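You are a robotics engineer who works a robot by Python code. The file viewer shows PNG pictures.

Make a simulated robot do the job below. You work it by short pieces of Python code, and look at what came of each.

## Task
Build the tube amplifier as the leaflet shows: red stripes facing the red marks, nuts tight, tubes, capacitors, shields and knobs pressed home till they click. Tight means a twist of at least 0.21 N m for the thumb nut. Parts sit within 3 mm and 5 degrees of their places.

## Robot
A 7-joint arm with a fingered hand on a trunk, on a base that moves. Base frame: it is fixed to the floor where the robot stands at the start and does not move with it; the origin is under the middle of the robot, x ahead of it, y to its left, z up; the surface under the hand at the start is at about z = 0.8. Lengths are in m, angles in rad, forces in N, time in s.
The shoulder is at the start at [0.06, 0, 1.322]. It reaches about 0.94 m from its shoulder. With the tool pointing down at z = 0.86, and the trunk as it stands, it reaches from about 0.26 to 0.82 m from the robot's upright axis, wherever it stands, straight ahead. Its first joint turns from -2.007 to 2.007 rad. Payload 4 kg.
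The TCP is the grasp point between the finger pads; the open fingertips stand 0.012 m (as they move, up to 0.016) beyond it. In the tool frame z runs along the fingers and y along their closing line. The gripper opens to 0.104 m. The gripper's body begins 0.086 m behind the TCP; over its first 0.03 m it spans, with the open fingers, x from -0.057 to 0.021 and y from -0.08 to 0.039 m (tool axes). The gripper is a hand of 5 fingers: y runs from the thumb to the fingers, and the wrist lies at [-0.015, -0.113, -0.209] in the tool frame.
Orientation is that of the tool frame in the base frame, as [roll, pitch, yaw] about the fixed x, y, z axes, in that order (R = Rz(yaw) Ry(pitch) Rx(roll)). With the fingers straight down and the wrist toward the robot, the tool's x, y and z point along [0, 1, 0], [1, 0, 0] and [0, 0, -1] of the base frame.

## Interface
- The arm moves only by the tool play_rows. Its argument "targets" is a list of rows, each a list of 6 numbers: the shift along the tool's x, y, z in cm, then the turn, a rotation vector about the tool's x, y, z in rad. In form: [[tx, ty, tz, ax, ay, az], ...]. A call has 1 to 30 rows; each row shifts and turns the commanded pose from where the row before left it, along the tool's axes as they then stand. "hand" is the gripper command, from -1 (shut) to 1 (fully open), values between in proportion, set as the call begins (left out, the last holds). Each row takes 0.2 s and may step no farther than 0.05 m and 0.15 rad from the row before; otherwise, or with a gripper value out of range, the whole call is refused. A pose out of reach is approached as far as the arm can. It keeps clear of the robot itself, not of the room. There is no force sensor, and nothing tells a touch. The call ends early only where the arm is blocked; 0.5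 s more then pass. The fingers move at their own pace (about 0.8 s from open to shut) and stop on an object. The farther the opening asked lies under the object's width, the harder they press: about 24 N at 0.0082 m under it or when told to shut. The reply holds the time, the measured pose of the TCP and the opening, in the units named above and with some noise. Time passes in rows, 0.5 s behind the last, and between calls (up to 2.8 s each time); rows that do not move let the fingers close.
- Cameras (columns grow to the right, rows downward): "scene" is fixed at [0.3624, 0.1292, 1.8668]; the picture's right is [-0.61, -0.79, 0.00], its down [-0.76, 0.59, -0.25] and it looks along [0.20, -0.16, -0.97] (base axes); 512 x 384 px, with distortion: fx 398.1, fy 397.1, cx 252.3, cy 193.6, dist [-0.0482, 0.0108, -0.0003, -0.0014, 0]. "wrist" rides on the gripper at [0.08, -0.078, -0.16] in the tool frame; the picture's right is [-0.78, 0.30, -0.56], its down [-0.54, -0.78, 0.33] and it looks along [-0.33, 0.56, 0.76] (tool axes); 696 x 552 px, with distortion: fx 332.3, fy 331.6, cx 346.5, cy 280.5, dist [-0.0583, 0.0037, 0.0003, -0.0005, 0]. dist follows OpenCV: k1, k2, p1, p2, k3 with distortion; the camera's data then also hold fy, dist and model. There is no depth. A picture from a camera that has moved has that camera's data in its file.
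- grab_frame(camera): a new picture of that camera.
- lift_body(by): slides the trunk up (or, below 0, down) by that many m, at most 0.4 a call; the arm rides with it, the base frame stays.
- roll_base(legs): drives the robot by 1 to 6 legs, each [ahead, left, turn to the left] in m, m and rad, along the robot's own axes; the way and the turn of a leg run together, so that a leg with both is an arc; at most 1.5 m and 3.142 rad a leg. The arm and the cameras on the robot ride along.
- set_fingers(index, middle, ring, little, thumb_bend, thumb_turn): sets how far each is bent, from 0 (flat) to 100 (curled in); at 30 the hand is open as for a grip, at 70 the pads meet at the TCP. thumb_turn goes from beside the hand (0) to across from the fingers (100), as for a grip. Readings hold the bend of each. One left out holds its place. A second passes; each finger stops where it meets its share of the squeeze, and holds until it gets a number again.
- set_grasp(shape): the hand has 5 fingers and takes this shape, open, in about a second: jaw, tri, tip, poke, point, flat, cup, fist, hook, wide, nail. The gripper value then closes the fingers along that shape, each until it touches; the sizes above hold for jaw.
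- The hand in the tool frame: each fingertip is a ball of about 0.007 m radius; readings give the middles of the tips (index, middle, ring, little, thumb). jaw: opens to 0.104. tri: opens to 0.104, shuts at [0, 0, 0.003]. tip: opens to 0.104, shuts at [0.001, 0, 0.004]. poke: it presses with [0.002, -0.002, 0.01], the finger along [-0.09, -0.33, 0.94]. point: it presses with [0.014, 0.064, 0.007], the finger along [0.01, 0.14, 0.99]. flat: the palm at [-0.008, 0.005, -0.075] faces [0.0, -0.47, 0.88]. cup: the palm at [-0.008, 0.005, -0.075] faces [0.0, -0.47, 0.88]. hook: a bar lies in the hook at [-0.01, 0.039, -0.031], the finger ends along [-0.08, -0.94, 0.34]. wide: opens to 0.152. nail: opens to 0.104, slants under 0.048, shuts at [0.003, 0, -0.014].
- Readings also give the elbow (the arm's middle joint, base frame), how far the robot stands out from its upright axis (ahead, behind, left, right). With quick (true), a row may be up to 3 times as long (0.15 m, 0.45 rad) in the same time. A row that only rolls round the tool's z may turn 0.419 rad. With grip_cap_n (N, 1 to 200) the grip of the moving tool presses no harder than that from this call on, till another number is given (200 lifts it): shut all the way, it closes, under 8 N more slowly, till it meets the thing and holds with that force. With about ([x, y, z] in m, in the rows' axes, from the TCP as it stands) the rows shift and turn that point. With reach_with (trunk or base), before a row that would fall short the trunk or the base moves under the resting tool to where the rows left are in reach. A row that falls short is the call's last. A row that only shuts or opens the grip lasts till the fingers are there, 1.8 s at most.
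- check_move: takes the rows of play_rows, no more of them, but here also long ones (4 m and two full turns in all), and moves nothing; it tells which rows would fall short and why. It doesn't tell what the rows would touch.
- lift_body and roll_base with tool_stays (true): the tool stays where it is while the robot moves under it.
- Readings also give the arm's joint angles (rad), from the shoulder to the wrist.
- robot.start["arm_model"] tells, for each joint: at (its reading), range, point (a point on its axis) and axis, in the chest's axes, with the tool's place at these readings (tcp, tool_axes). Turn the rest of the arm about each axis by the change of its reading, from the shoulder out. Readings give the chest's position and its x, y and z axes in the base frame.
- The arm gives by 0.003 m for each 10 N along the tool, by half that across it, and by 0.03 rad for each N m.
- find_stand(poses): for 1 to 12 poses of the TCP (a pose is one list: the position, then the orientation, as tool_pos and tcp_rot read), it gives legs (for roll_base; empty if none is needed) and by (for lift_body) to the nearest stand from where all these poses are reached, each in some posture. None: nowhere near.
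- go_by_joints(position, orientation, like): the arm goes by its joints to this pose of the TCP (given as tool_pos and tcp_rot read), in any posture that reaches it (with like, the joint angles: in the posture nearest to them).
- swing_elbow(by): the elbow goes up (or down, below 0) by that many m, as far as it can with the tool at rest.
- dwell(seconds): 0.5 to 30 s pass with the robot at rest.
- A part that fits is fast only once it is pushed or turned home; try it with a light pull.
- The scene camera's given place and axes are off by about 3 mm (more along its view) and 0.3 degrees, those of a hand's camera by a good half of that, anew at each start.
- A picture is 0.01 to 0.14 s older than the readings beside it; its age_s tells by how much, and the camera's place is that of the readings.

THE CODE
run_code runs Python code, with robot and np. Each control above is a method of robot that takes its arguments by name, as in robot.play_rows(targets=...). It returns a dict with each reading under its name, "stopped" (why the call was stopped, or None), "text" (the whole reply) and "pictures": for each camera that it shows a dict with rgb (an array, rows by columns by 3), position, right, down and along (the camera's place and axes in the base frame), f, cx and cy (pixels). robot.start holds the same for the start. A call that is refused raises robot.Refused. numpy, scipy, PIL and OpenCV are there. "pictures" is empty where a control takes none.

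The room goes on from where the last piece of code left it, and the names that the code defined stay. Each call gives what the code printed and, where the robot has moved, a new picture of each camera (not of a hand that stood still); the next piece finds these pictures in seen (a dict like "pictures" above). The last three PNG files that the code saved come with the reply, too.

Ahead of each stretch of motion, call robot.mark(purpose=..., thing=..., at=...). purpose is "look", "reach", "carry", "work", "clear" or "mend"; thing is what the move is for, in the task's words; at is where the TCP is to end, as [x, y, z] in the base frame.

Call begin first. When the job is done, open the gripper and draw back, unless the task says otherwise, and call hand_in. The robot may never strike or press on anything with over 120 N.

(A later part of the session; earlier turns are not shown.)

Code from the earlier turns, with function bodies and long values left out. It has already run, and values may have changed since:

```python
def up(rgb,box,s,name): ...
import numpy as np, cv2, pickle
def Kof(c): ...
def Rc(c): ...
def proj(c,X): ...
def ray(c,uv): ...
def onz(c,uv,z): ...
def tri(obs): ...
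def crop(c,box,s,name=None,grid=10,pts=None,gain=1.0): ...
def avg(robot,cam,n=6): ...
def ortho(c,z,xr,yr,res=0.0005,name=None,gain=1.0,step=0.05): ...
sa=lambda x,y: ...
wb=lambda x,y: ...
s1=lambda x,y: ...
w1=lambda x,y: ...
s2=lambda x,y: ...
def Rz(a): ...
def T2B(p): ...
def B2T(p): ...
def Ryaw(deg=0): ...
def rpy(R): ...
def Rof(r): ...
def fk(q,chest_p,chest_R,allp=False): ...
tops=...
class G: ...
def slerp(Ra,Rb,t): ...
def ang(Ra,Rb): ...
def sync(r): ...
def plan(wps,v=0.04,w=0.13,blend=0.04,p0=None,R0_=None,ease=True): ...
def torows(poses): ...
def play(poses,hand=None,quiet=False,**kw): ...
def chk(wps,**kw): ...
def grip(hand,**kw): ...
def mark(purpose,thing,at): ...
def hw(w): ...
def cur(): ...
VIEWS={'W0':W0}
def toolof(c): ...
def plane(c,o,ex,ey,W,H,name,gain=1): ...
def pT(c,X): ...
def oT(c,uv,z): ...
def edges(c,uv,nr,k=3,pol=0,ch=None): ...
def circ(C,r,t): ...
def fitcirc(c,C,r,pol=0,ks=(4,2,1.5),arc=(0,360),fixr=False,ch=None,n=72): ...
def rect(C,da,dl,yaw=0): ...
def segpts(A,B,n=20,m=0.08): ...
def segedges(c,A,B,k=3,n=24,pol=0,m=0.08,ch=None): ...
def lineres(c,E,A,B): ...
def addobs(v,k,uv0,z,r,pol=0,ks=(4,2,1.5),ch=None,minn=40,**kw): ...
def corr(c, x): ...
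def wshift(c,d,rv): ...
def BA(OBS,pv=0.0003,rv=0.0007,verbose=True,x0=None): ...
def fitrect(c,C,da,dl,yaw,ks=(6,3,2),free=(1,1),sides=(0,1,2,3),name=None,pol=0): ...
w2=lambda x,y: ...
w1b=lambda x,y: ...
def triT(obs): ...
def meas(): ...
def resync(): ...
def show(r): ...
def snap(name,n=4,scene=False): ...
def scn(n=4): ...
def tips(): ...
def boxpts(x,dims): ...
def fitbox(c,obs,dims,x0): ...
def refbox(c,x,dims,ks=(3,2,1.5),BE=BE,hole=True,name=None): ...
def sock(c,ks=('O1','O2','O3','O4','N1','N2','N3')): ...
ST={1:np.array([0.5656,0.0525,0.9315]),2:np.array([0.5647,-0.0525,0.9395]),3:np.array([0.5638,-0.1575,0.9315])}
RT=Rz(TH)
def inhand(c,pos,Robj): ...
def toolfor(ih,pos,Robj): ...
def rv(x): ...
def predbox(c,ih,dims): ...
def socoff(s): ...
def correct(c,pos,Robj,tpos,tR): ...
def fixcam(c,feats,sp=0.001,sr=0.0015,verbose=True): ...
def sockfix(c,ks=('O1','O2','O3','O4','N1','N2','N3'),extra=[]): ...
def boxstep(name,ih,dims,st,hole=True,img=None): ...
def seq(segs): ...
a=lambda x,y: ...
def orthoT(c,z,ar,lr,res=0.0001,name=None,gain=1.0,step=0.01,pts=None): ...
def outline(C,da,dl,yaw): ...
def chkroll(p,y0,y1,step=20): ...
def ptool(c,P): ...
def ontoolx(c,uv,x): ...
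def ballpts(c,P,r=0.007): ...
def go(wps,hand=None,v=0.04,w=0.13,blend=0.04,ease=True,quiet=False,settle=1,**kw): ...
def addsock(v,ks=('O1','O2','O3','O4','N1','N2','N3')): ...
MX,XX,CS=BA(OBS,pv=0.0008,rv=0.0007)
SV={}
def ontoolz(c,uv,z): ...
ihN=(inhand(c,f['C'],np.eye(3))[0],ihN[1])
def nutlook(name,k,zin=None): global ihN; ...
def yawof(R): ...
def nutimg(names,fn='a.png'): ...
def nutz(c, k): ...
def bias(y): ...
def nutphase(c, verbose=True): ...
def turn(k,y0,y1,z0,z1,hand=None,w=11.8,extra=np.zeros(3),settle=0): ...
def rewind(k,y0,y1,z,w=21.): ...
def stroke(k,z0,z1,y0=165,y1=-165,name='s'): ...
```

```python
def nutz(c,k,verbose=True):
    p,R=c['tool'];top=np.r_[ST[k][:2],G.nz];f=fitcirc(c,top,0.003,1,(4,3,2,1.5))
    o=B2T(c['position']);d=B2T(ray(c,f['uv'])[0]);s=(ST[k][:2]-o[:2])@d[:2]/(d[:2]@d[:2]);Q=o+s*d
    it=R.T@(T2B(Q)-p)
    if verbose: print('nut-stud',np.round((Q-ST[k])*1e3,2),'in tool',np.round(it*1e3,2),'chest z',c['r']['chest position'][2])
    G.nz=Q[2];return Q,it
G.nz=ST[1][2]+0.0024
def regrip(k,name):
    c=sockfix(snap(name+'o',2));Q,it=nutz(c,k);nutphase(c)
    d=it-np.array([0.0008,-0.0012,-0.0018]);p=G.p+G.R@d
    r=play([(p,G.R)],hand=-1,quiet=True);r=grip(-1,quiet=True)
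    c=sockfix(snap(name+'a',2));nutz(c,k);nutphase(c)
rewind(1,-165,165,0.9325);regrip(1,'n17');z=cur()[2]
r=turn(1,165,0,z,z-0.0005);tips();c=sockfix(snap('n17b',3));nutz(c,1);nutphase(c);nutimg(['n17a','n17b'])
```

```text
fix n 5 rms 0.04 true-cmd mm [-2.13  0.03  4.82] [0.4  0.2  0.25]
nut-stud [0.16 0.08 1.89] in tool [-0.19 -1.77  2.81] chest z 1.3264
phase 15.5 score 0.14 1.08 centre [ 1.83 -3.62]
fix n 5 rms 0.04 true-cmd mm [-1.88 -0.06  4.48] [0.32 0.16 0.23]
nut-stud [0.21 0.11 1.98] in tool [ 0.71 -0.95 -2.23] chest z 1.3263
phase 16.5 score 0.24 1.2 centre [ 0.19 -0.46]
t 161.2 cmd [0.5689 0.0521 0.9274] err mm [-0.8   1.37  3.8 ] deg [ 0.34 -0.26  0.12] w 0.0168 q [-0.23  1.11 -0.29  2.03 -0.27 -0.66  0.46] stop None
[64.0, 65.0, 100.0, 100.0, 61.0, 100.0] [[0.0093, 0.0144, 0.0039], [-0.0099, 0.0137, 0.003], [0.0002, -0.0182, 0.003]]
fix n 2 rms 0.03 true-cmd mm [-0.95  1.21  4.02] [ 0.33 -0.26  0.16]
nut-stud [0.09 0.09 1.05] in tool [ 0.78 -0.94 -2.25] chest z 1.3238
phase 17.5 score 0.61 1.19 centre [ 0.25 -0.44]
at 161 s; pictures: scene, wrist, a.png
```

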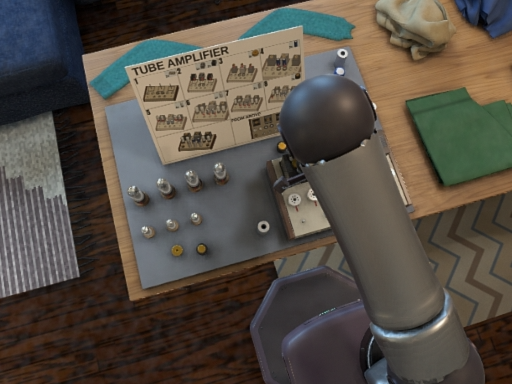

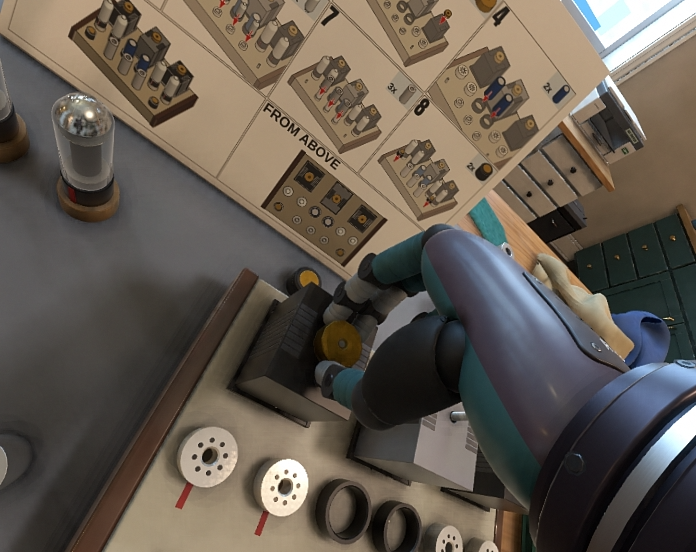

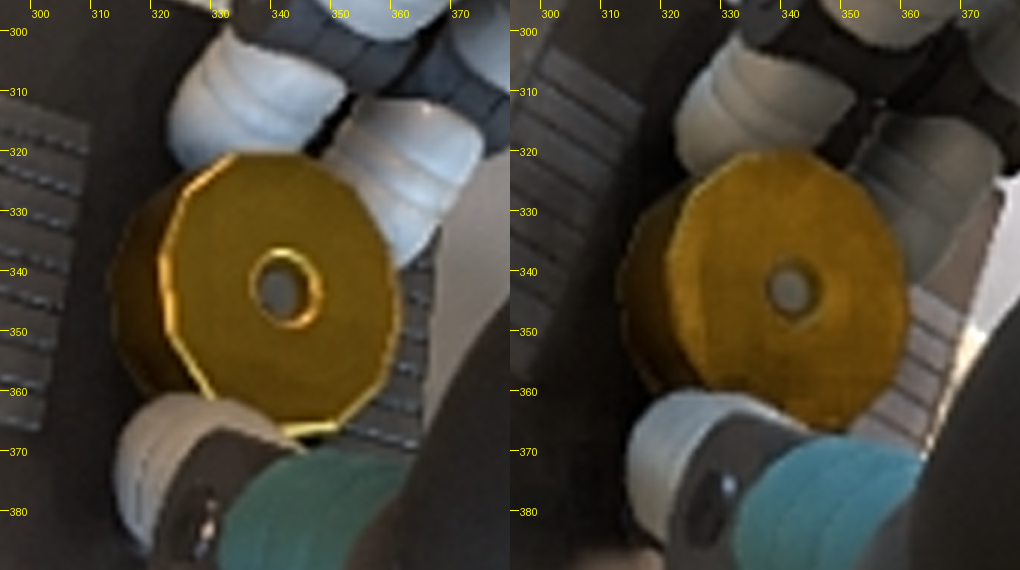

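```python
z=cur()[2]
r=turn(1,0,-165,z,z+0.0000);tips();c=sockfix(snap('n17c',3));nutz(c,1);nutphase(c);nutimg(['n17a','n17c'])
```

```text
t 164.8 cmd [0.5655 0.0536 0.9274] err mm [-9.01 -0.24  4.41] deg [ 0.17  0.61 -0.31] w 0.0 q [-0.67  1.65 -1.11  1.26  1.04  1.58  2.4 ] stop None
[71.0, 68.0, 100.0, 100.0, 74.0, 100.0] [[0.0073, 0.0035, 0.0024], [-0.0084, 0.0081, 0.0051], [-0.0084, 0.0069, -0.0045]]
fix n 5 rms 0.03 true-cmd mm [-9.65 -0.98  4.79] [ 0.18  0.67 -0.24]
nut-stud [0.2  0.27 1.35] in tool [  1.21 -11.35  -1.91] chest z 1.323
phase 13.0 score 1.09 1.72 centre [-1.17 -2.83]
at 165 s; pictures: scene, wrist, a.png
```

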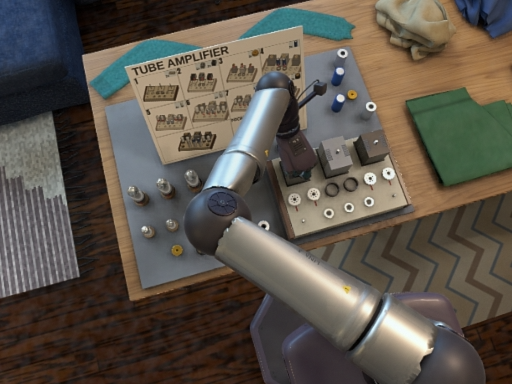

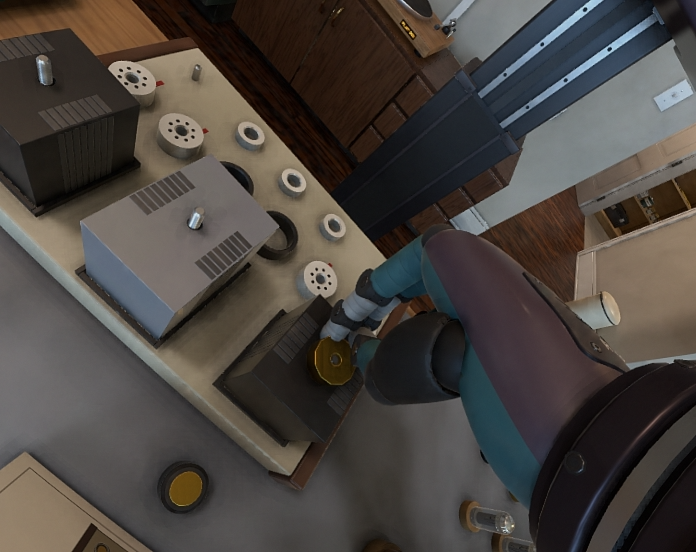

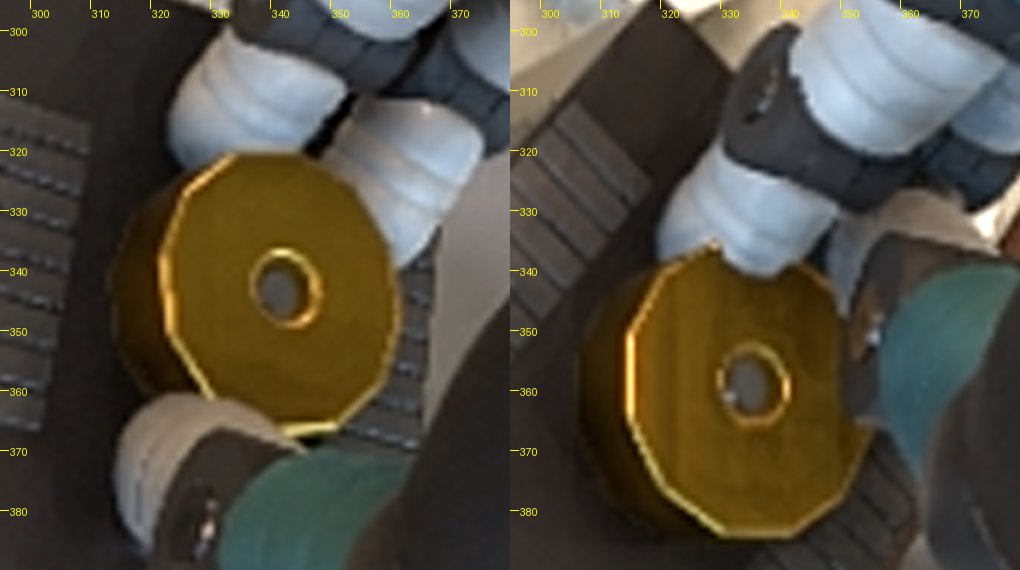

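```python
mark('mend','thumb nut',(ST[1][0],ST[1][1],0.945))
p=cur()
r=play(seq([(p+[0,0,0.015],None,0.005)]),hand=hw(0.03));tips()
c=sockfix(snap('n18',2))
```

```text
t 166.1 cmd [0.5655 0.0536 0.9424] err mm [-0.99 -1.09  4.54] deg [0.13 0.12 0.14] w 0.0326 q [-0.68  1.61 -1.12  1.27  1.02  1.59  2.39] stop None
[58.0, 58.0, 95.0, 96.0, 56.0, 100.0] [[0.0081, 0.0215, 0.0038], [-0.0095, 0.0222, 0.004], [0.0012, -0.0271, 0.0033]]
fix n 6 rms 0.04 true-cmd mm [-2.41 -1.06  4.85] [0.13 0.21 0.14]
at 166 s; pictures: scene, wrist
```

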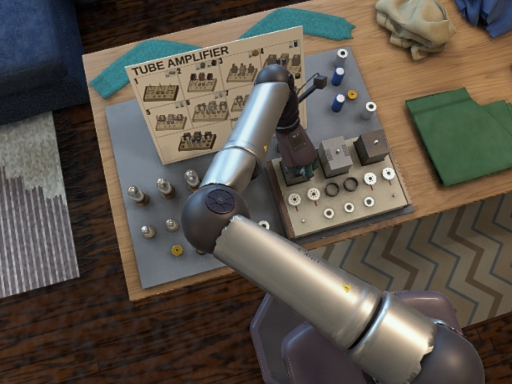

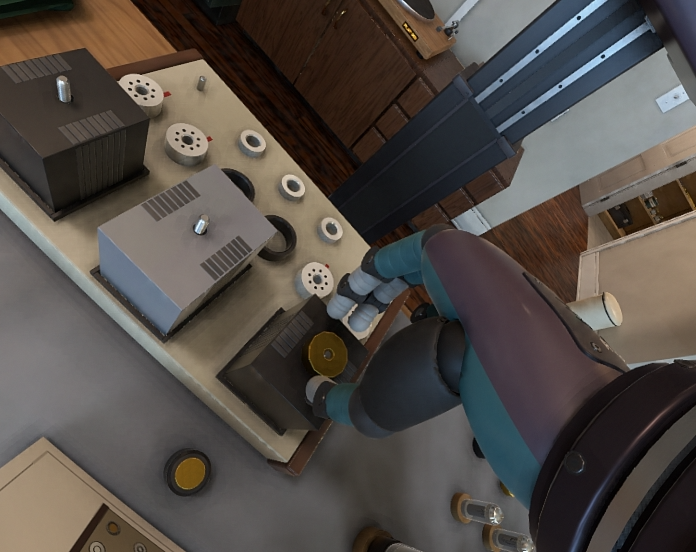

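```python
G.p=c['tool'][0].copy()
def bias(y): return np.zeros(3)
p=np.r_[ST[1][:2],cur()[2]]
ys=np.interp(np.linspace(0,1,10)[1:],[0,.12,.88,1],[-165,-157,-33,-25])
r=play([(T2B(p),Ryaw(-165))]+[(T2B(p),Ryaw(y)) for y in ys]+seq([])+[(T2B(np.r_[p[:2],z]),Ryaw(-25)) for z in(0.941,0.9345,0.9325,0.9325)],hand=hw(0.05))
G.nz=ST[1][2]+0.001
regrip(1,'n19');tips()
```

```text
t 169.7 cmd [0.5669 0.054  0.9325] err mm [-0.27  0.1  -0.22] deg [ 0.24 -0.03 -0.04] w 0.0483 q [-0.41  1.11 -0.31  2.02  0.3  -0.48  0.47] stop None
fix n 3 rms 0.03 true-cmd mm [ 0.75 -0.73 -0.1 ] [ 0.21 -0.04  0.09]
nut-stud [-0.02 -0.01  1.26] in tool [ 0.34 -1.   -1.47] chest z 1.3247
phase 17.0 score 0.9 1.2 centre [ 0.2  -0.88]
fix n 3 rms 0.02 true-cmd mm [ 0.3  -0.06 -0.1 ] [ 0.21 -0.08  0.14]
nut-stud [0.13 0.04 1.12] in tool [ 0.49 -0.39 -1.66] chest z 1.3247
phase 17.5 score 0.77 1.41 centre [ 0.26 -0.17]
[63.0, 64.0, 100.0, 100.0, 62.0, 100.0] [[0.0098, 0.0153, 0.0044], [-0.0109, 0.0164, 0.0042], [-0.0002, -0.0189, 0.0035]]
at 172 s; pictures: scene, wrist
```

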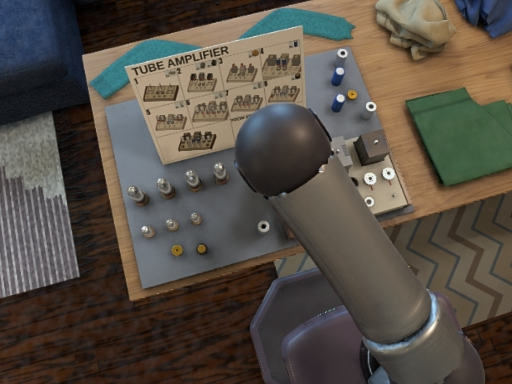

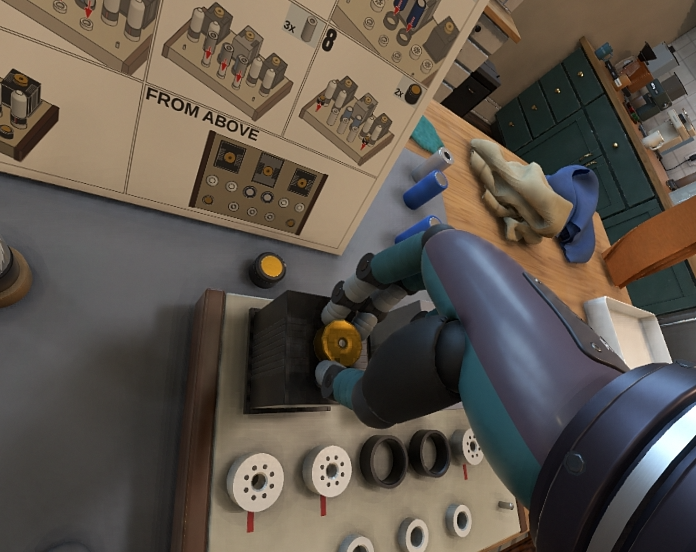

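```python
def twist(k,d,name):
    C=T2B(np.r_[ST[k][:2],0]);D=Rz(np.radians(d));p=G.p.copy();ax=G.p+G.R@np.r_[G.it[:2],0];p=ax+D@(G.p-ax)
    r=play([(p,D@G.R)],quiet=True);c=sockfix(snap(name,2));tips();nutphase(c);return c
G.it=np.array([0.0005,-0.0004,0])
mark('work','thumb nut',(ST[1][0],ST[1][1],0.932))
for i in range(3): c=twist(1,-6,'n20%d'%i)
nutimg(['n19a','n201','n202'])
```

```text
fix n 4 rms 0.04 true-cmd mm [ 0.89  0.4  -0.2 ] [ 0.25 -0.19  0.39]
[64.0, 64.0, 100.0, 100.0, 62.0, 100.0] [[0.0098, 0.0153, 0.0044], [-0.0098, 0.016, 0.0032], [-0.0018, -0.0173, 0.0034]]
phase 23.5 score 0.59 1.11 centre [-0.48 -0.31]
fix n 5 rms 0.03 true-cmd mm [ 1.28  1.15 -0.39] [ 0.28 -0.38  0.3 ]
[64.0, 63.0, 100.0, 100.0, 62.0, 100.0] [[0.0096, 0.0139, 0.0046], [-0.0095, 0.0181, 0.0033], [-0.0039, -0.0184, 0.0014]]
phase 29.5 score 0.7 1.38 centre [-1.18  0.18]
fix n 4 rms 0.05 true-cmd mm [ 1.41  0.84 -0.01] [ 0.07 -0.09  0.63]
[64.0, 63.0, 100.0, 100.0, 62.0, 100.0] [[0.0096, 0.0139, 0.0046], [-0.008, 0.017, 0.0038], [-0.0026, -0.0179, 0.0028]]
phase 0.5 score 1.04 1.49 centre [-1.01 -0.24]
at 174 s; pictures: scene, wrist, a.png
```

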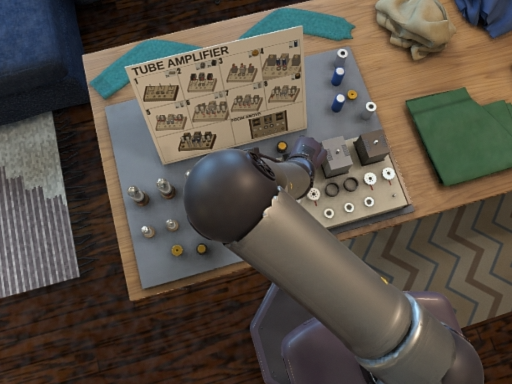

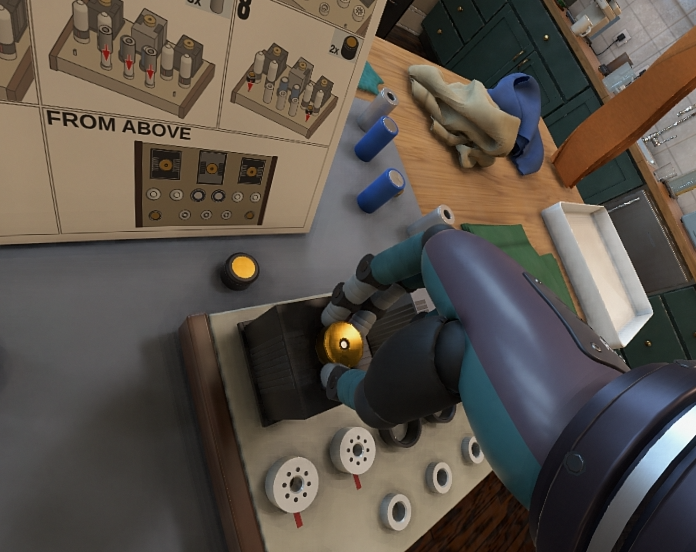

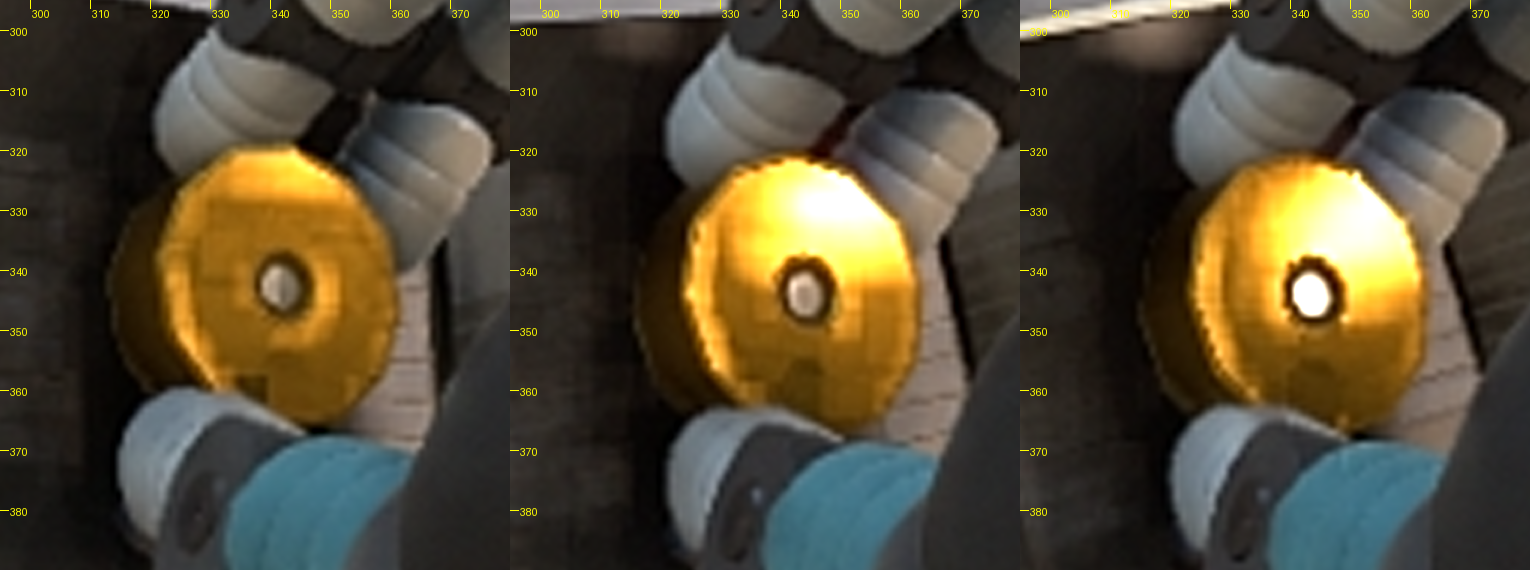

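```python
for i in range(3,7):
    c=twist(1,-6,'n20%d'%i)
    th=G.r['fingertips'][4]
    if th[0]<-0.0062 or th[1]>-0.015: break
nutimg(['n20%d'%j for j in range(max(2,i-2),i+1)])
```

```text
fix n 4 rms 0.05 true-cmd mm [ 1.41  0.68 -0.09] [ 0.02 -0.1   0.47]
[64.0, 63.0, 100.0, 100.0, 62.0, 100.0] [[0.0096, 0.0139, 0.0046], [-0.008, 0.017, 0.0038], [-0.0026, -0.0179, 0.0028]]
phase 1.5 score 0.86 1.57 centre [-0.95 -0.22]
fix n 3 rms 0.02 true-cmd mm [0.32 0.03 0.46] [ 0.05 -0.18  0.45]
[64.0, 64.0, 100.0, 100.0, 62.0, 100.0] [[0.0125, 0.0144, 0.0046], [-0.009, 0.0162, 0.0039], [-0.002, -0.0175, 0.0037]]
phase 3.5 score 0.67 1.4 centre [ 0.31 -0.07]
fix n 2 rms 0.04 true-cmd mm [-1.29 -1.51  0.45] [-0.28 -0.12  0.46]
[62.0, 67.0, 100.0, 100.0, 62.0, 100.0] [[0.0077, 0.0161, 0.0048], [-0.0107, 0.0128, 0.0028], [-0.0009, -0.0178, 0.0027]]
phase 6.5 score 0.59 1.32 centre [ 2.91 -0.7 ]
fix n 3 rms 0.05 true-cmd mm [ 3.49 -5.63  0.06] [-0.41 -0.41 -0.1 ]
[69.0, 70.0, 100.0, 100.0, 78.0, 95.0] [[0.0075, 0.0104, 0.0027], [-0.0106, 0.0097, 0.0023], [0.0148, 0.0095, -0.008]]
phase 20.0 score 0.0 0.04 centre [-0.27 -2.2 ]
at 178 s; pictures: scene, wrist, a.png
```

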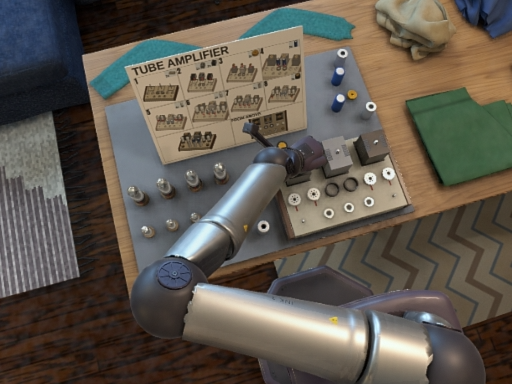

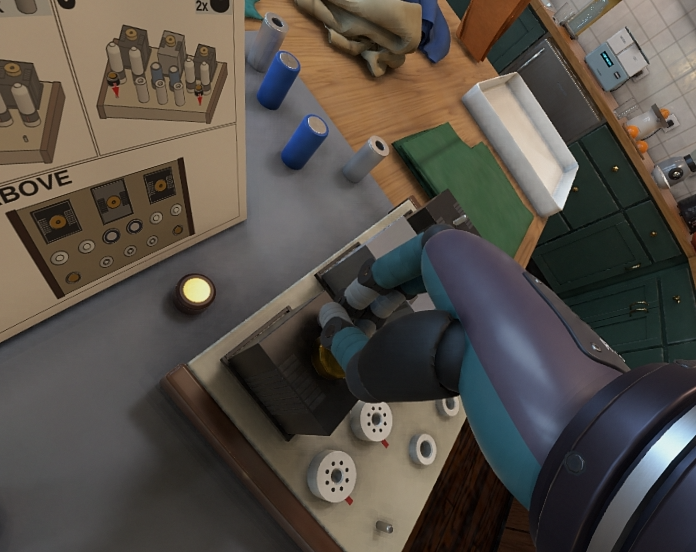

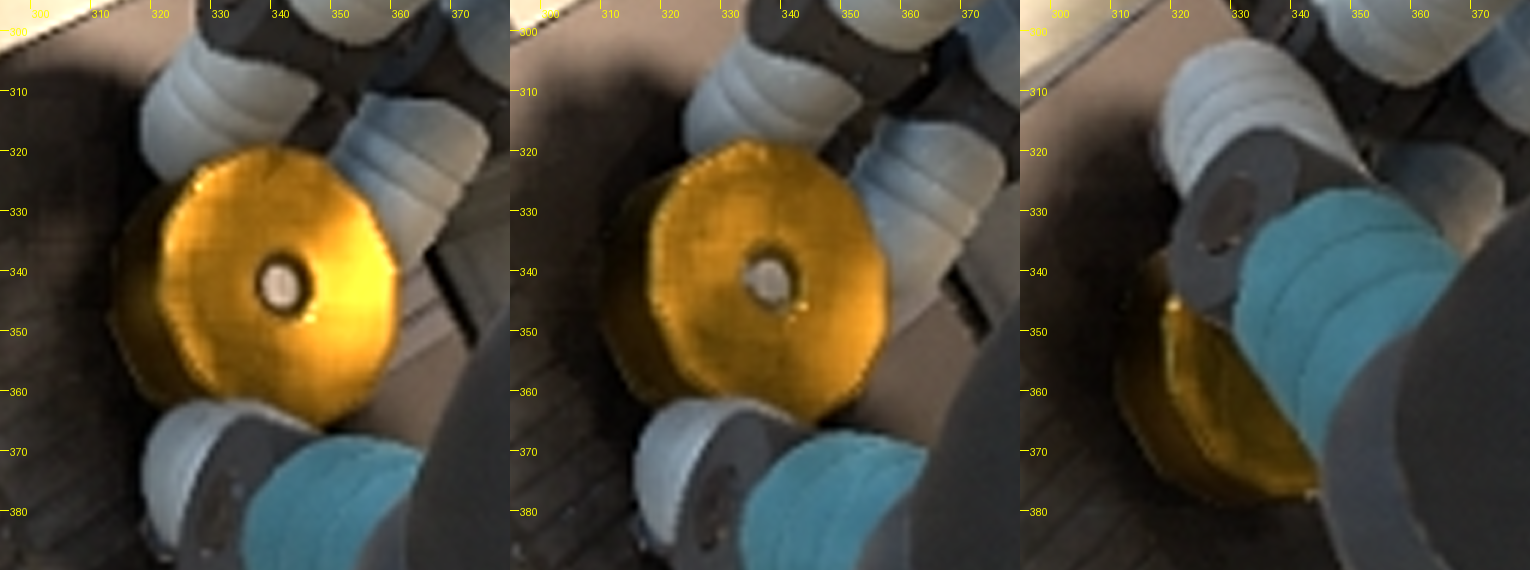

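```python
mark('mend','thumb nut',(ST[1][0],ST[1][1],0.9325))
p=cur();y0=yawof(G.R);print(y0,G.r['joint angles'])
r=play(seq([(p+[0,0,0.016],None,0.008)]),hand=hw(0.03),quiet=True)
p=np.r_[ST[1][:2],cur()[2]]
ys=np.interp(np.linspace(0,1,13)[1:],[0,.1,.9,1],[y0,y0+8,117,125])
r=play([(T2B(p),Ryaw(y0))]+[(T2B(p),Ryaw(y)) for y in ys],hand=hw(0.05));tips()
c=sockfix(snap('n21',2));G.p=c['tool'][0].copy();nutz(c,1)
```

```text
-67.0 [-1.023, 1.485, -0.923, 1.822, 1.052, 0.374, 0.874]
t 183.2 cmd [0.5669 0.054  0.9482] err mm [-1.1   1.78 -2.38] deg [ 0.34 -0.11  0.04] w 0.0483 q [-0.05  1.23 -0.31  1.36 -2.32 -1.24  0.27] stop None
[50.0, 51.0, 95.0, 96.0, 52.0, 100.0] [[0.0074, 0.0326, 0.0043], [-0.0085, 0.0315, 0.0043], [-0.0008, -0.0333, 0.0031]]
fix n 4 rms 0.03 true-cmd mm [-1.29  2.04 -1.22] [ 0.36 -0.11  0.12]
nut-stud [ 0.25 -0.06  1.32] in tool [ 0.01 -2.66 13.01] chest z 1.3232
at 183 s; pictures: scene, wrist
```

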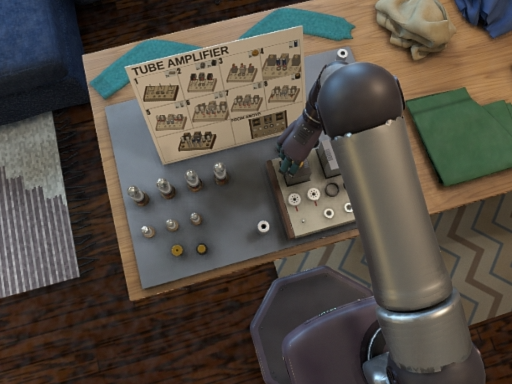

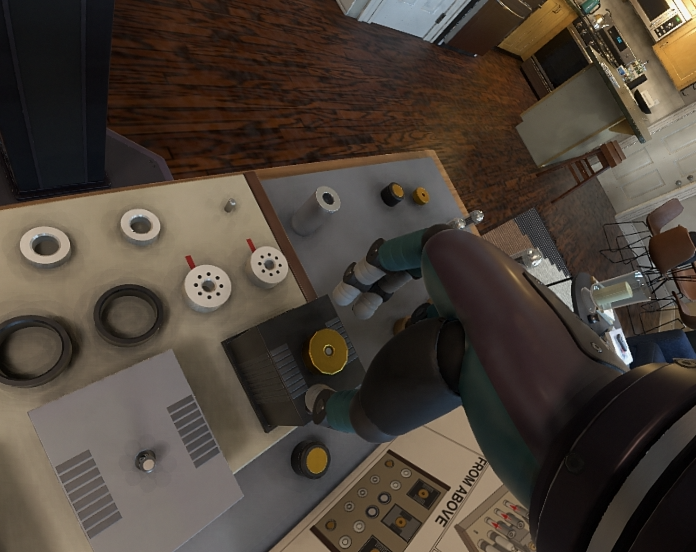

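```python
def regrip(k,name,w=0.016):
    c=sockfix(snap(name+'o',2),);Q,it=nutz(c,k);nutphase(c)
    d=it-np.array([0.0005,-0.0008,-0.0018]);p=G.p+G.R@d
    r=play([(p,G.R)],hand=hw(w),quiet=True);r=grip(hw(w),quiet=True)
    c=sockfix(snap(name+'a',2));Q,G.it=nutz(c,k);nutphase(c);print(G.r['gripper_width'])
r=go([(cur()+[0.0012,-0.002,-0.0145],None)],v=0.008,ease=False,quiet=True)
regrip(1,'n22');tips()
mark('work','thumb nut',(ST[1][0],ST[1][1],0.932))
for i in range(5):
    c=twist(1,-8,'n23%d'%i)
    th=G.r['fingertips'][4]
    if abs(th[0])>0.0062 or th[1]>-0.015: break
nutimg(['n22a','n23%d'%(i-1),'n23%d'%i])
```

```text
fix n 4 rms 0.02 true-cmd mm [0.32 0.99 1.46] [ 0.33 -0.12  0.13]
nut-stud [ 0.13 -0.03  1.36] in tool [ 0.69 -0.82 -0.07] chest z 1.3232
phase 2.5 score 0.14 1.12 centre [ 1.26 -1.36]
fix n 4 rms 0.03 true-cmd mm [1.42 0.49 1.54] [ 0.31 -0.14  0.07]
nut-stud [ 0.09 -0.02  1.35] in tool [ 1.13  0.28 -1.71] chest z 1.3232
phase 1.5 score 0.16 1.16 centre [0.88 0.52]
0.0211
[62.0, 63.0, 100.0, 100.0, 61.0, 100.0] [[0.0091, 0.0179, 0.0038], [-0.0081, 0.0173, 0.0035], [0.0003, -0.0187, 0.0029]]
fix n 3 rms 0.06 true-cmd mm [ 0.63 -0.52  1.99] [ 0.3  -0.12  0.11]
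[62.0, 62.0, 100.0, 100.0, 62.0, 100.0] [[0.0087, 0.0168, 0.0041], [-0.0092, 0.0177, 0.0036], [-0.0004, -0.0181, 0.002]]
phase 9.5 score 0.17 1.25 centre [-0.01  0.67]
fix n 3 rms 0.05 true-cmd mm [ 0.2  -1.04  2.29] [ 0.26 -0.06  0.35]
[62.0, 62.0, 100.0, 100.0, 62.0, 100.0] [[0.0087, 0.0168, 0.0041], [-0.0092, 0.0177, 0.0036], [-0.0017, -0.0165, 0.0021]]
phase 17.5 score 0.33 1.33 centre [-0.5   1.23]
fix n 3 rms 0.04 true-cmd mm [-0.09 -0.42  1.53] [0.11 0.33 0.75]
[62.0, 62.0, 100.0, 100.0, 62.0, 100.0] [[0.0087, 0.0168, 0.0041], [-0.0092, 0.0177, 0.0036], [-0.0017, -0.0165, 0.0021]]
phase 17.0 score 1.28 1.77 centre [ 0.51 -2.26]
fix n 3 rms 0.05 true-cmd mm [2.92 0.17 1.37] [ 0.04 -0.02  0.33]
[61.0, 64.0, 100.0, 100.0, 62.0, 100.0] [[0.0084, 0.0174, 0.0046], [-0.009, 0.0158, 0.0028], [0.0004, -0.0169, 0.002]]
phase 3.0 score 0.11 1.04 centre [2.29 0.89]
fix n 3 rms 0.06 true-cmd mm [ 2.26 -0.18  1.8 ] [-0.09 -0.08  0.43]
[61.0, 64.0, 100.0, 100.0, 62.0, 100.0] [[0.0084, 0.0174, 0.0046], [-0.009, 0.0158, 0.0028], [-0.0005, -0.0171, 0.0019]]
phase 11.0 score 0.18 1.18 centre [1.91 1.05]
at 190 s; pictures: scene, wrist, a.png
```

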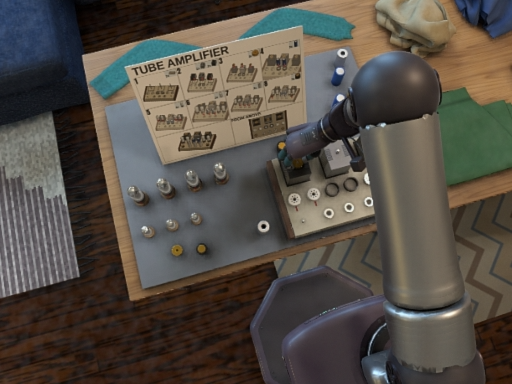

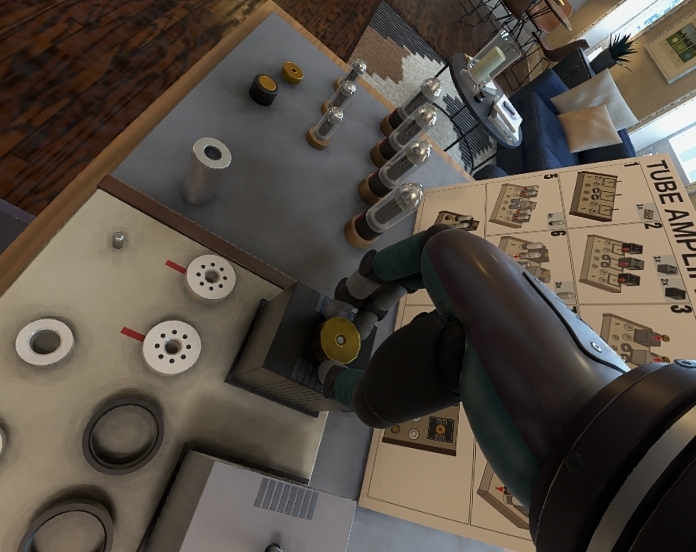

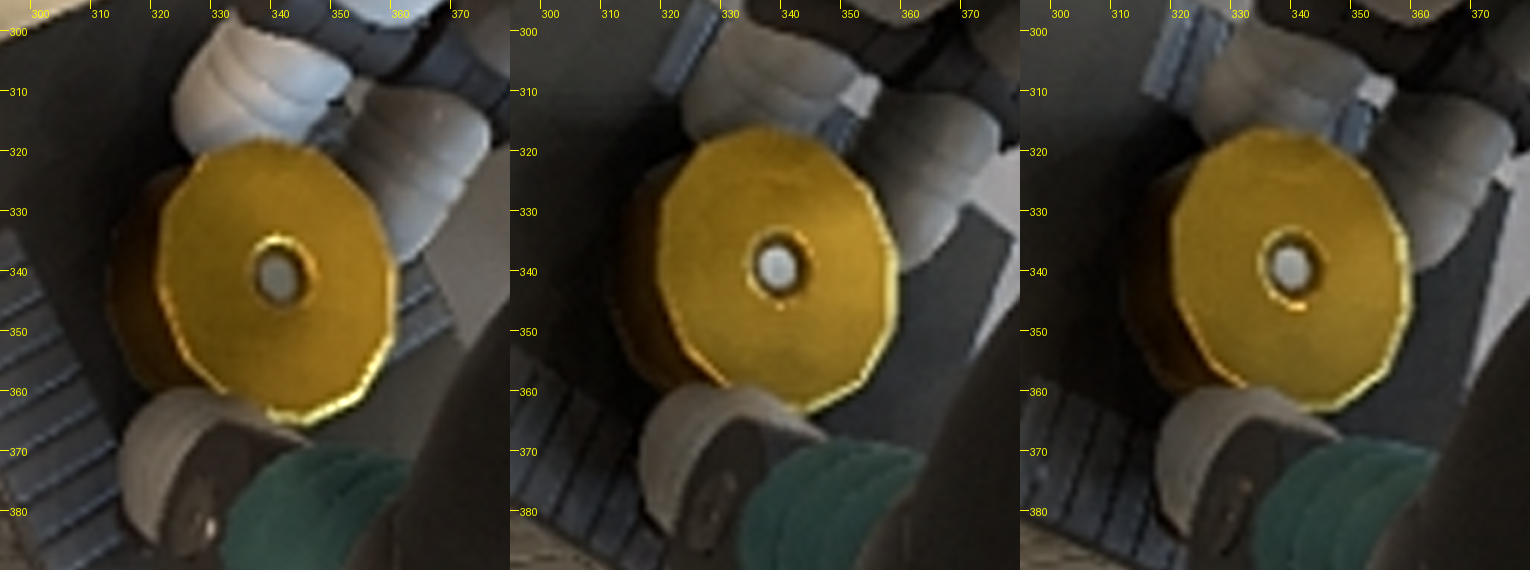

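```python
c=sockfix(snap('n24',2));Q,it=nutz(c,1)
r=play([(G.p+G.R@(np.r_[it[:2],0]-[0.0005,-0.0003,0])*0.7,G.R)],hand=hw(0.008),quiet=True);r=grip(hw(0.008),quiet=True);tips();print(r['gripper_width'])
c=sockfix(snap('n24a',2));Q,G.it=nutz(c,1);nutphase(c)
for i in range(6):
    c=twist(1,-8,'n25%d'%i)
    th=G.r['fingertips'][4]
    if abs(th[0])>0.005 or th[1]>-0.014: break
nutimg(['n24a','n25%d'%max(0,i-1),'n25%d'%i]);print(yawof(G.R))
```

```text
fix n 3 rms 0.06 true-cmd mm [ 2.26 -0.18  1.8 ] [-0.09 -0.08  0.43]
nut-stud [ 0.02 -0.03  1.47] in tool [ 2.09  0.87 -1.57] chest z 1.3236
[63.0, 64.0, 100.0, 100.0, 62.0, 100.0] [[0.0102, 0.0174, 0.0044], [-0.009, 0.0158, 0.0028], [0.0034, -0.0167, 0.0038]]
0.0194
fix n 3 rms 0.04 true-cmd mm [ 2.26 -0.63  1.5 ] [ 0.24 -0.17  0.17]
nut-stud [ 0.05 -0.06  1.47] in tool [ 0.99  0.46 -1.86] chest z 1.3236
phase 11.0 score 0.33 1.33 centre [0.66 0.78]
fix n 3 rms 0.04 true-cmd mm [ 0.9  -0.54  1.58] [ 0.16 -0.23  0.15]
[63.0, 63.0, 100.0, 100.0, 62.0, 100.0] [[0.0103, 0.0159, 0.003], [-0.0086, 0.0169, 0.0035], [-0.0005, -0.0162, 0.0033]]
phase 19.0 score 0.37 1.06 centre [-0.59  1.03]
fix n 3 rms 0.03 true-cmd mm [0.27 0.18 1.4 ] [-0.01 -0.07  0.29]
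[64.0, 62.0, 100.0, 100.0, 62.0, 100.0] [[0.0091, 0.0164, 0.0034], [-0.0079, 0.018, 0.0033], [-0.0031, -0.0171, 0.0018]]
Traceback (most recent call last):
  File "code85", line 6, in <module>
    c=twist(1,-8,'n25%d'%i)
  File "code81", line 4, in twist
    r=play([(p,D@G.R)],quiet=True);c=sockfix(snap(name,2));tips();nutphase(c);return c
                                                                  ~~~~~~~~^^^
  File "code72", line 6, in nutphase
    f=fitcirc(d,F@ihN[0],0.003,1,(3,2,1.5));C=f['C']
                                              ~^^^^^
TypeError: 'NoneType' object is not subscriptable
at 193 s; pictures: scene, wrist
```

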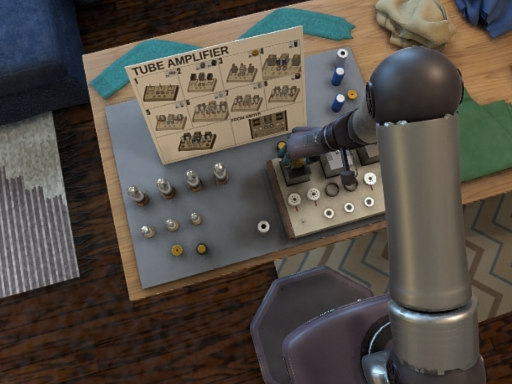

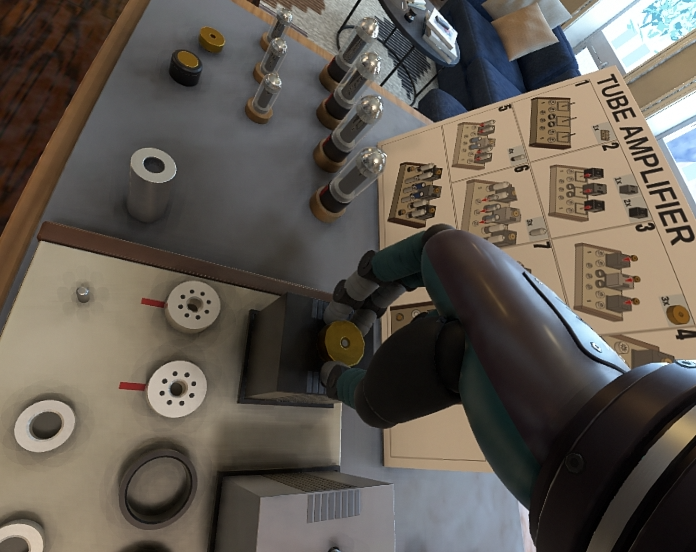

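```python
def nutphase(c,verbose=True,k=None):
    k=k or G.k
    p,R=c['tool'];F=np.diag([1,-1,-1.]);d=dict(c)
    M=RT@F@R.T;d['position']=M@(c['position']-p);A=Rc(c)@M.T;d['right'],d['down'],d['along']=A
    C=F@(R.T@(T2B(np.r_[ST[k][:2],G.nz])-p))
    tt=np.radians(np.arange(0,360,2.));uv=pT(d,circ(C,0.0136,tt));nr=uv-pT(d,C);nr/=np.linalg.norm(nr,axis=1,keepdims=True)
    E,g=edges(d,uv,nr,2,-1,ch=(0.6,0.4,-0.6));Q=oT(d,E,C[2])-C;th=np.arctan2(Q[:,1],Q[:,0]);rr=np.hypot(Q[:,0],Q[:,1]);dg=np.degrees(tt)
    m=(g>1.5)&(((dg>100)&(dg<205))|(dg<45)|(dg>320));best=[]
    for ph in np.arange(0,30,0.5):
        u=(np.degrees(th[m])-ph)%30-15;mod=0.0135/np.cos(np.radians(u));X=np.c_[np.ones(m.sum()),np.cos(th[m]),np.sin(th[m]),np.cos(2*th[m])]
        e=rr[m]-mod;w=np.ones(len(e))
        for it in range(4):
            co=np.linalg.lstsq(X*w[:,None],e*w,rcond=None)[0];res=e-X@co;w=1/np.sqrt(1+(res/0.00015)**2)
        best.append(np.mean(np.log1p((res/0.00015)**2)))
    best=np.array(best);ph=0.5*best.argmin();y=yawof(R)
    if verbose: print('yaw',round(y,1),'phase',ph,'world phase',round((ph+y)%30,1),'score',round(best.min(),2),round(best.max(),2),'centre',np.round((F@C)[:2]*1e3,2))
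    return ph
G.k=1
import io,contextlib
def qfix(c):
    with contextlib.redirect_stdout(io.StringIO()): return sockfix(c)
for v in['n17c','n18','n19o','n19a','n200','n201','n202','n203','n204','n205','n21','n22a','n230','n231','n232','n233','n234','n24a','n250','n251']: print(v,end=' ');nutphase(qfix(VIEWS[v]))
for i in range(2,5):
    c=twist(1,-8,'n25%d'%i)
    th=G.r['fingertips'][4]
    if abs(th[0])>0.0055 or th[1]>-0.014: break
```

```text
n17c yaw -165.2 phase 9.0 world phase 23.8 score 0.28 1.29 centre [  1.43 -11.09]
n18 yaw -164.9 phase 7.5 world phase 22.6 score 0.29 1.19 centre [-0.41 -4.17]
n19o yaw -24.9 phase 18.5 world phase 23.6 score 0.88 1.19 centre [ 0.35 -0.99]
n19a yaw -24.9 phase 17.5 world phase 22.6 score 0.73 1.42 centre [ 0.4 -0.5]
n200 yaw -30.6 phase 23.0 world phase 22.4 score 0.58 1.08 centre [-0.3  -0.76]
n201 yaw -36.7 phase 29.0 world phase 22.3 score 0.72 1.37 centre [-1.16 -0.52]
n202 yaw -42.4 phase 0.5 world phase 18.1 score 1.01 1.47 centre [-1.04 -0.66]
n203 yaw -48.5 phase 1.0 world phase 12.5 score 0.81 1.54 centre [-0.95 -0.62]
n204 yaw -54.6 phase 3.0 world phase 8.4 score 0.68 1.37 centre [ 0.3  -0.37]
n205 yaw -60.5 phase 6.5 world phase 6.0 score 0.6 1.29 centre [ 2.46 -0.88]
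n21 yaw 125.1 phase 1.5 world phase 6.6 score 0.13 1.08 centre [ 0.19 -2.47]
n22a yaw 125.1 phase 1.5 world phase 6.6 score 0.15 1.16 centre [1.19 0.35]
n230 yaw 117.1 phase 9.5 world phase 6.6 score 0.13 1.19 centre [0.04 0.87]
n231 yaw 109.3 phase 17.5 world phase 6.8 score 0.35 1.33 centre [-0.44  1.37]
n232 yaw 101.8 phase 24.5 world phase 6.3 score 0.37 1.3 centre [-0.44  0.91]
n233 yaw 93.3 phase 3.0 world phase 6.3 score 0.12 1.03 centre [2.7  0.71]
n234 yaw 85.4 phase 11.0 world phase 6.4 score 0.18 1.17 centre [2.11 0.89]
n24a yaw 85.2 phase 11.0 world phase 6.2 score 0.33 1.33 centre [1.05 0.52]
n250 yaw 77.1 phase 19.0 world phase 6.1 score 0.37 1.05 centre [-0.3   0.72]
n251 yaw 69.3 phase 27.5 world phase 6.8 score 0.33 1.24 centre [-1.09  0.44]
fix n 3 rms 0.03 true-cmd mm [-0.4   0.83  1.24] [0.13 0.14 0.94]
[64.0, 62.0, 100.0, 100.0, 62.0, 100.0] [[0.0087, 0.0157, 0.0024], [-0.0079, 0.018, 0.0033], [-0.0052, -0.0172, 0.0016]]
yaw 61.9 phase 3.5 world phase 5.4 score 0.37 1.15 centre [-1.97  0.46]
fix n 3 rms 0.03 true-cmd mm [ 3.41 -1.38  1.52] [ 0.12 -0.08  0.5 ]
[62.0, 65.0, 100.0, 100.0, 62.0, 100.0] [[0.0093, 0.0178, 0.004], [-0.0087, 0.0159, 0.0023], [-0.0019, -0.0169, 0.002]]
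yaw 53.5 phase 13.5 world phase 7.0 score 0.26 1.04 centre [2.44 0.4 ]
fix n 2 rms 0.03 true-cmd mm [1.27 3.79 0.99] [ 0.48 -0.07  0.54]
[66.0, 66.0, 100.0, 100.0, 63.0, 94.0] [[0.0069, 0.0129, 0.0025], [-0.0103, 0.0146, 0.0019], [0.0156, -0.0009, -0.0034]]
yaw 45.5 phase 23.5 world phase 9.0 score 0.5 0.83 centre [-2.73 -1.97]
at 195 s; pictures: scene, wrist
```

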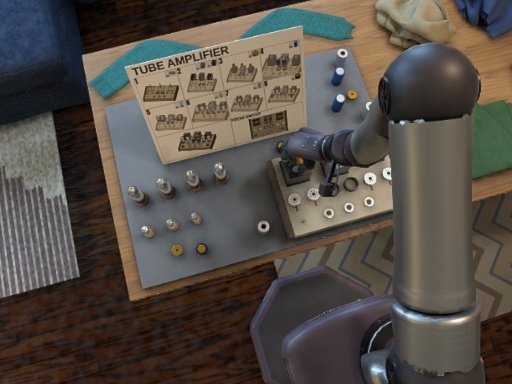

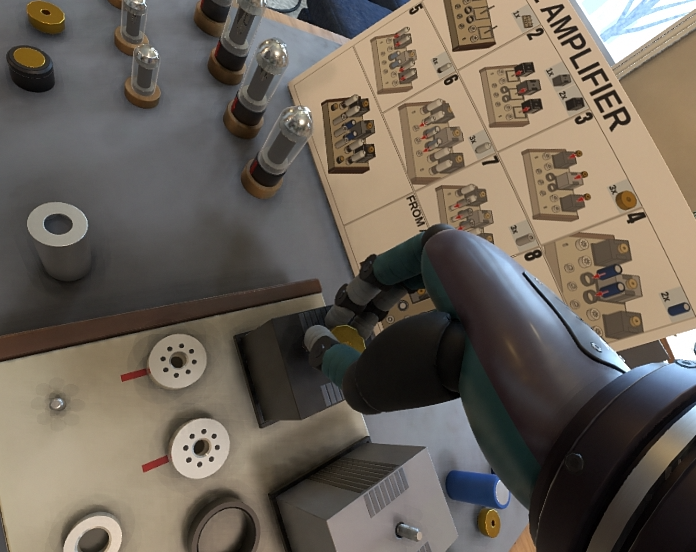

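```python
for v in['n10','n21','n234','n251','b5','b9','b12','n11','n205']: SV[v]=qfix(VIEWS[v])
S=CS['SW1']
def loc(k,X0,r,views,pol=0,ch=None,ks=(5,3,1.5)):
    obs=[]
    for v in views:
        c=SV[v] if v in SV else CS[v];f=fitcirc(c,X0,r,pol,ks if v[0]!='S' else (2,1.5),ch=ch)
        if f and f['n']>35: obs.append((c,f['uv']));rr=f['r']
        else: print(k,v,'failed')
    X,e=tri(obs);X=B2T(X);print(k,X,'r',round(rr,4),e);return X
PP={}
Y=(0.6,0.4,-0.8)
PP['nutB']=loc('nutB',oT(S,tops['nutB'][0],0.824),0.003,['SW1','n10','n234','n251'],1)
PP['nutC']=loc('nutC',oT(S,tops['nutC'][0],0.824),0.003,['SW1','b5','b12','W1','b3'],1,ks=(3,1.5))
PP['knobA']=loc('knobA',oT(S,tops['knobA'][0],0.828),0.009,['SW1','g5','g7','n4','n205','W2'],-1,ch=Y)
PP['knobB']=loc('knobB',oT(S,tops['knobB'][0],0.828),0.009,['SW1','n10','n234','n251'],-1,ch=Y)
PP['capA']=loc('capA',oT(S,tops['capA'][0],0.869),0.011,['SW1','b5','b12','W1','b3','W2'],-1,ch=(1,0,0))
PP['capB']=loc('capB',oT(S,tops['capB'][0],0.869),0.011,['SW1','b5','b12','W1','b3','W2'],-1,ch=(1,0,0))
for k in('shA','shB','shC'): PP[k]=XX[k];print(k,XX[k])
c=VIEWS['c1']
print('ringPIP',ontoolx(c,(421,311),-0.019))
c=VIEWS['n21']
for nm,uv,x in [('DIP',(350,275),0.016),('PIP',(375,250),0.017),('thumbIP',(320,405),0.009)]: print(nm,'w48',ontoolx(c,uv,x))
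crop(c,(280,210,480,460),5,'a.png',gain=2,grid=20)
crop(VIEWS['SW1'],(370,105,490,215),9,'b.png',gain=1.3)
```

```text
nutB [0.4566 0.4076 0.8238] r 0.0026 [[0.1, 0.2], [-0.3, -0.0], [0.5, 0.2], [0.4, 0.0]]
nutC [ 0.7552 -0.1879  0.8229] r 0.0028 [[-0.0, 0.0], [-0.2, -0.0], [0.2, -0.1], [0.1, 0.1], [-0.0, -0.1]]
knobA [0.6561 0.0581 0.8302] r 0.0101 [[0.0, -0.1], [-0.0, 0.1], [0.0, -0.0], [0.2, -0.0], [-0.1, 0.2], [0.2, 0.0]]
knobB [0.4418 0.3448 0.8298] r 0.0102 [[0.1, 0.1], [-0.4, -0.0], [0.3, 0.1], [0.5, -0.0]]
capA [ 0.732  -0.133   0.8691] r 0.0112 [[0.0, -0.0], [-0.3, 0.0], [0.1, -0.4], [0.1, 0.0], [-0.2, -0.0], [0.0, 0.2]]
capB [ 0.8135 -0.1612  0.8681] r 0.0115 [[0.1, -0.1], [-0.4, -0.3], [0.1, -0.2], [0.1, 0.1], [-0.2, -0.0], [-0.0, 0.2]]
shA [0.4468 0.1763 0.869 ]
shB [ 0.685  -0.2062  0.8683]
shC [ 0.8669 -0.1881  0.8681]
ringPIP [-0.019   0.0217 -0.0401]
DIP w48 [ 0.016   0.0348 -0.0123]
PIP w48 [ 0.017   0.0426 -0.0343]
thumbIP w48 [ 0.009  -0.0415 -0.018 ]
at 195 s; pictures: a.png, b.png
```

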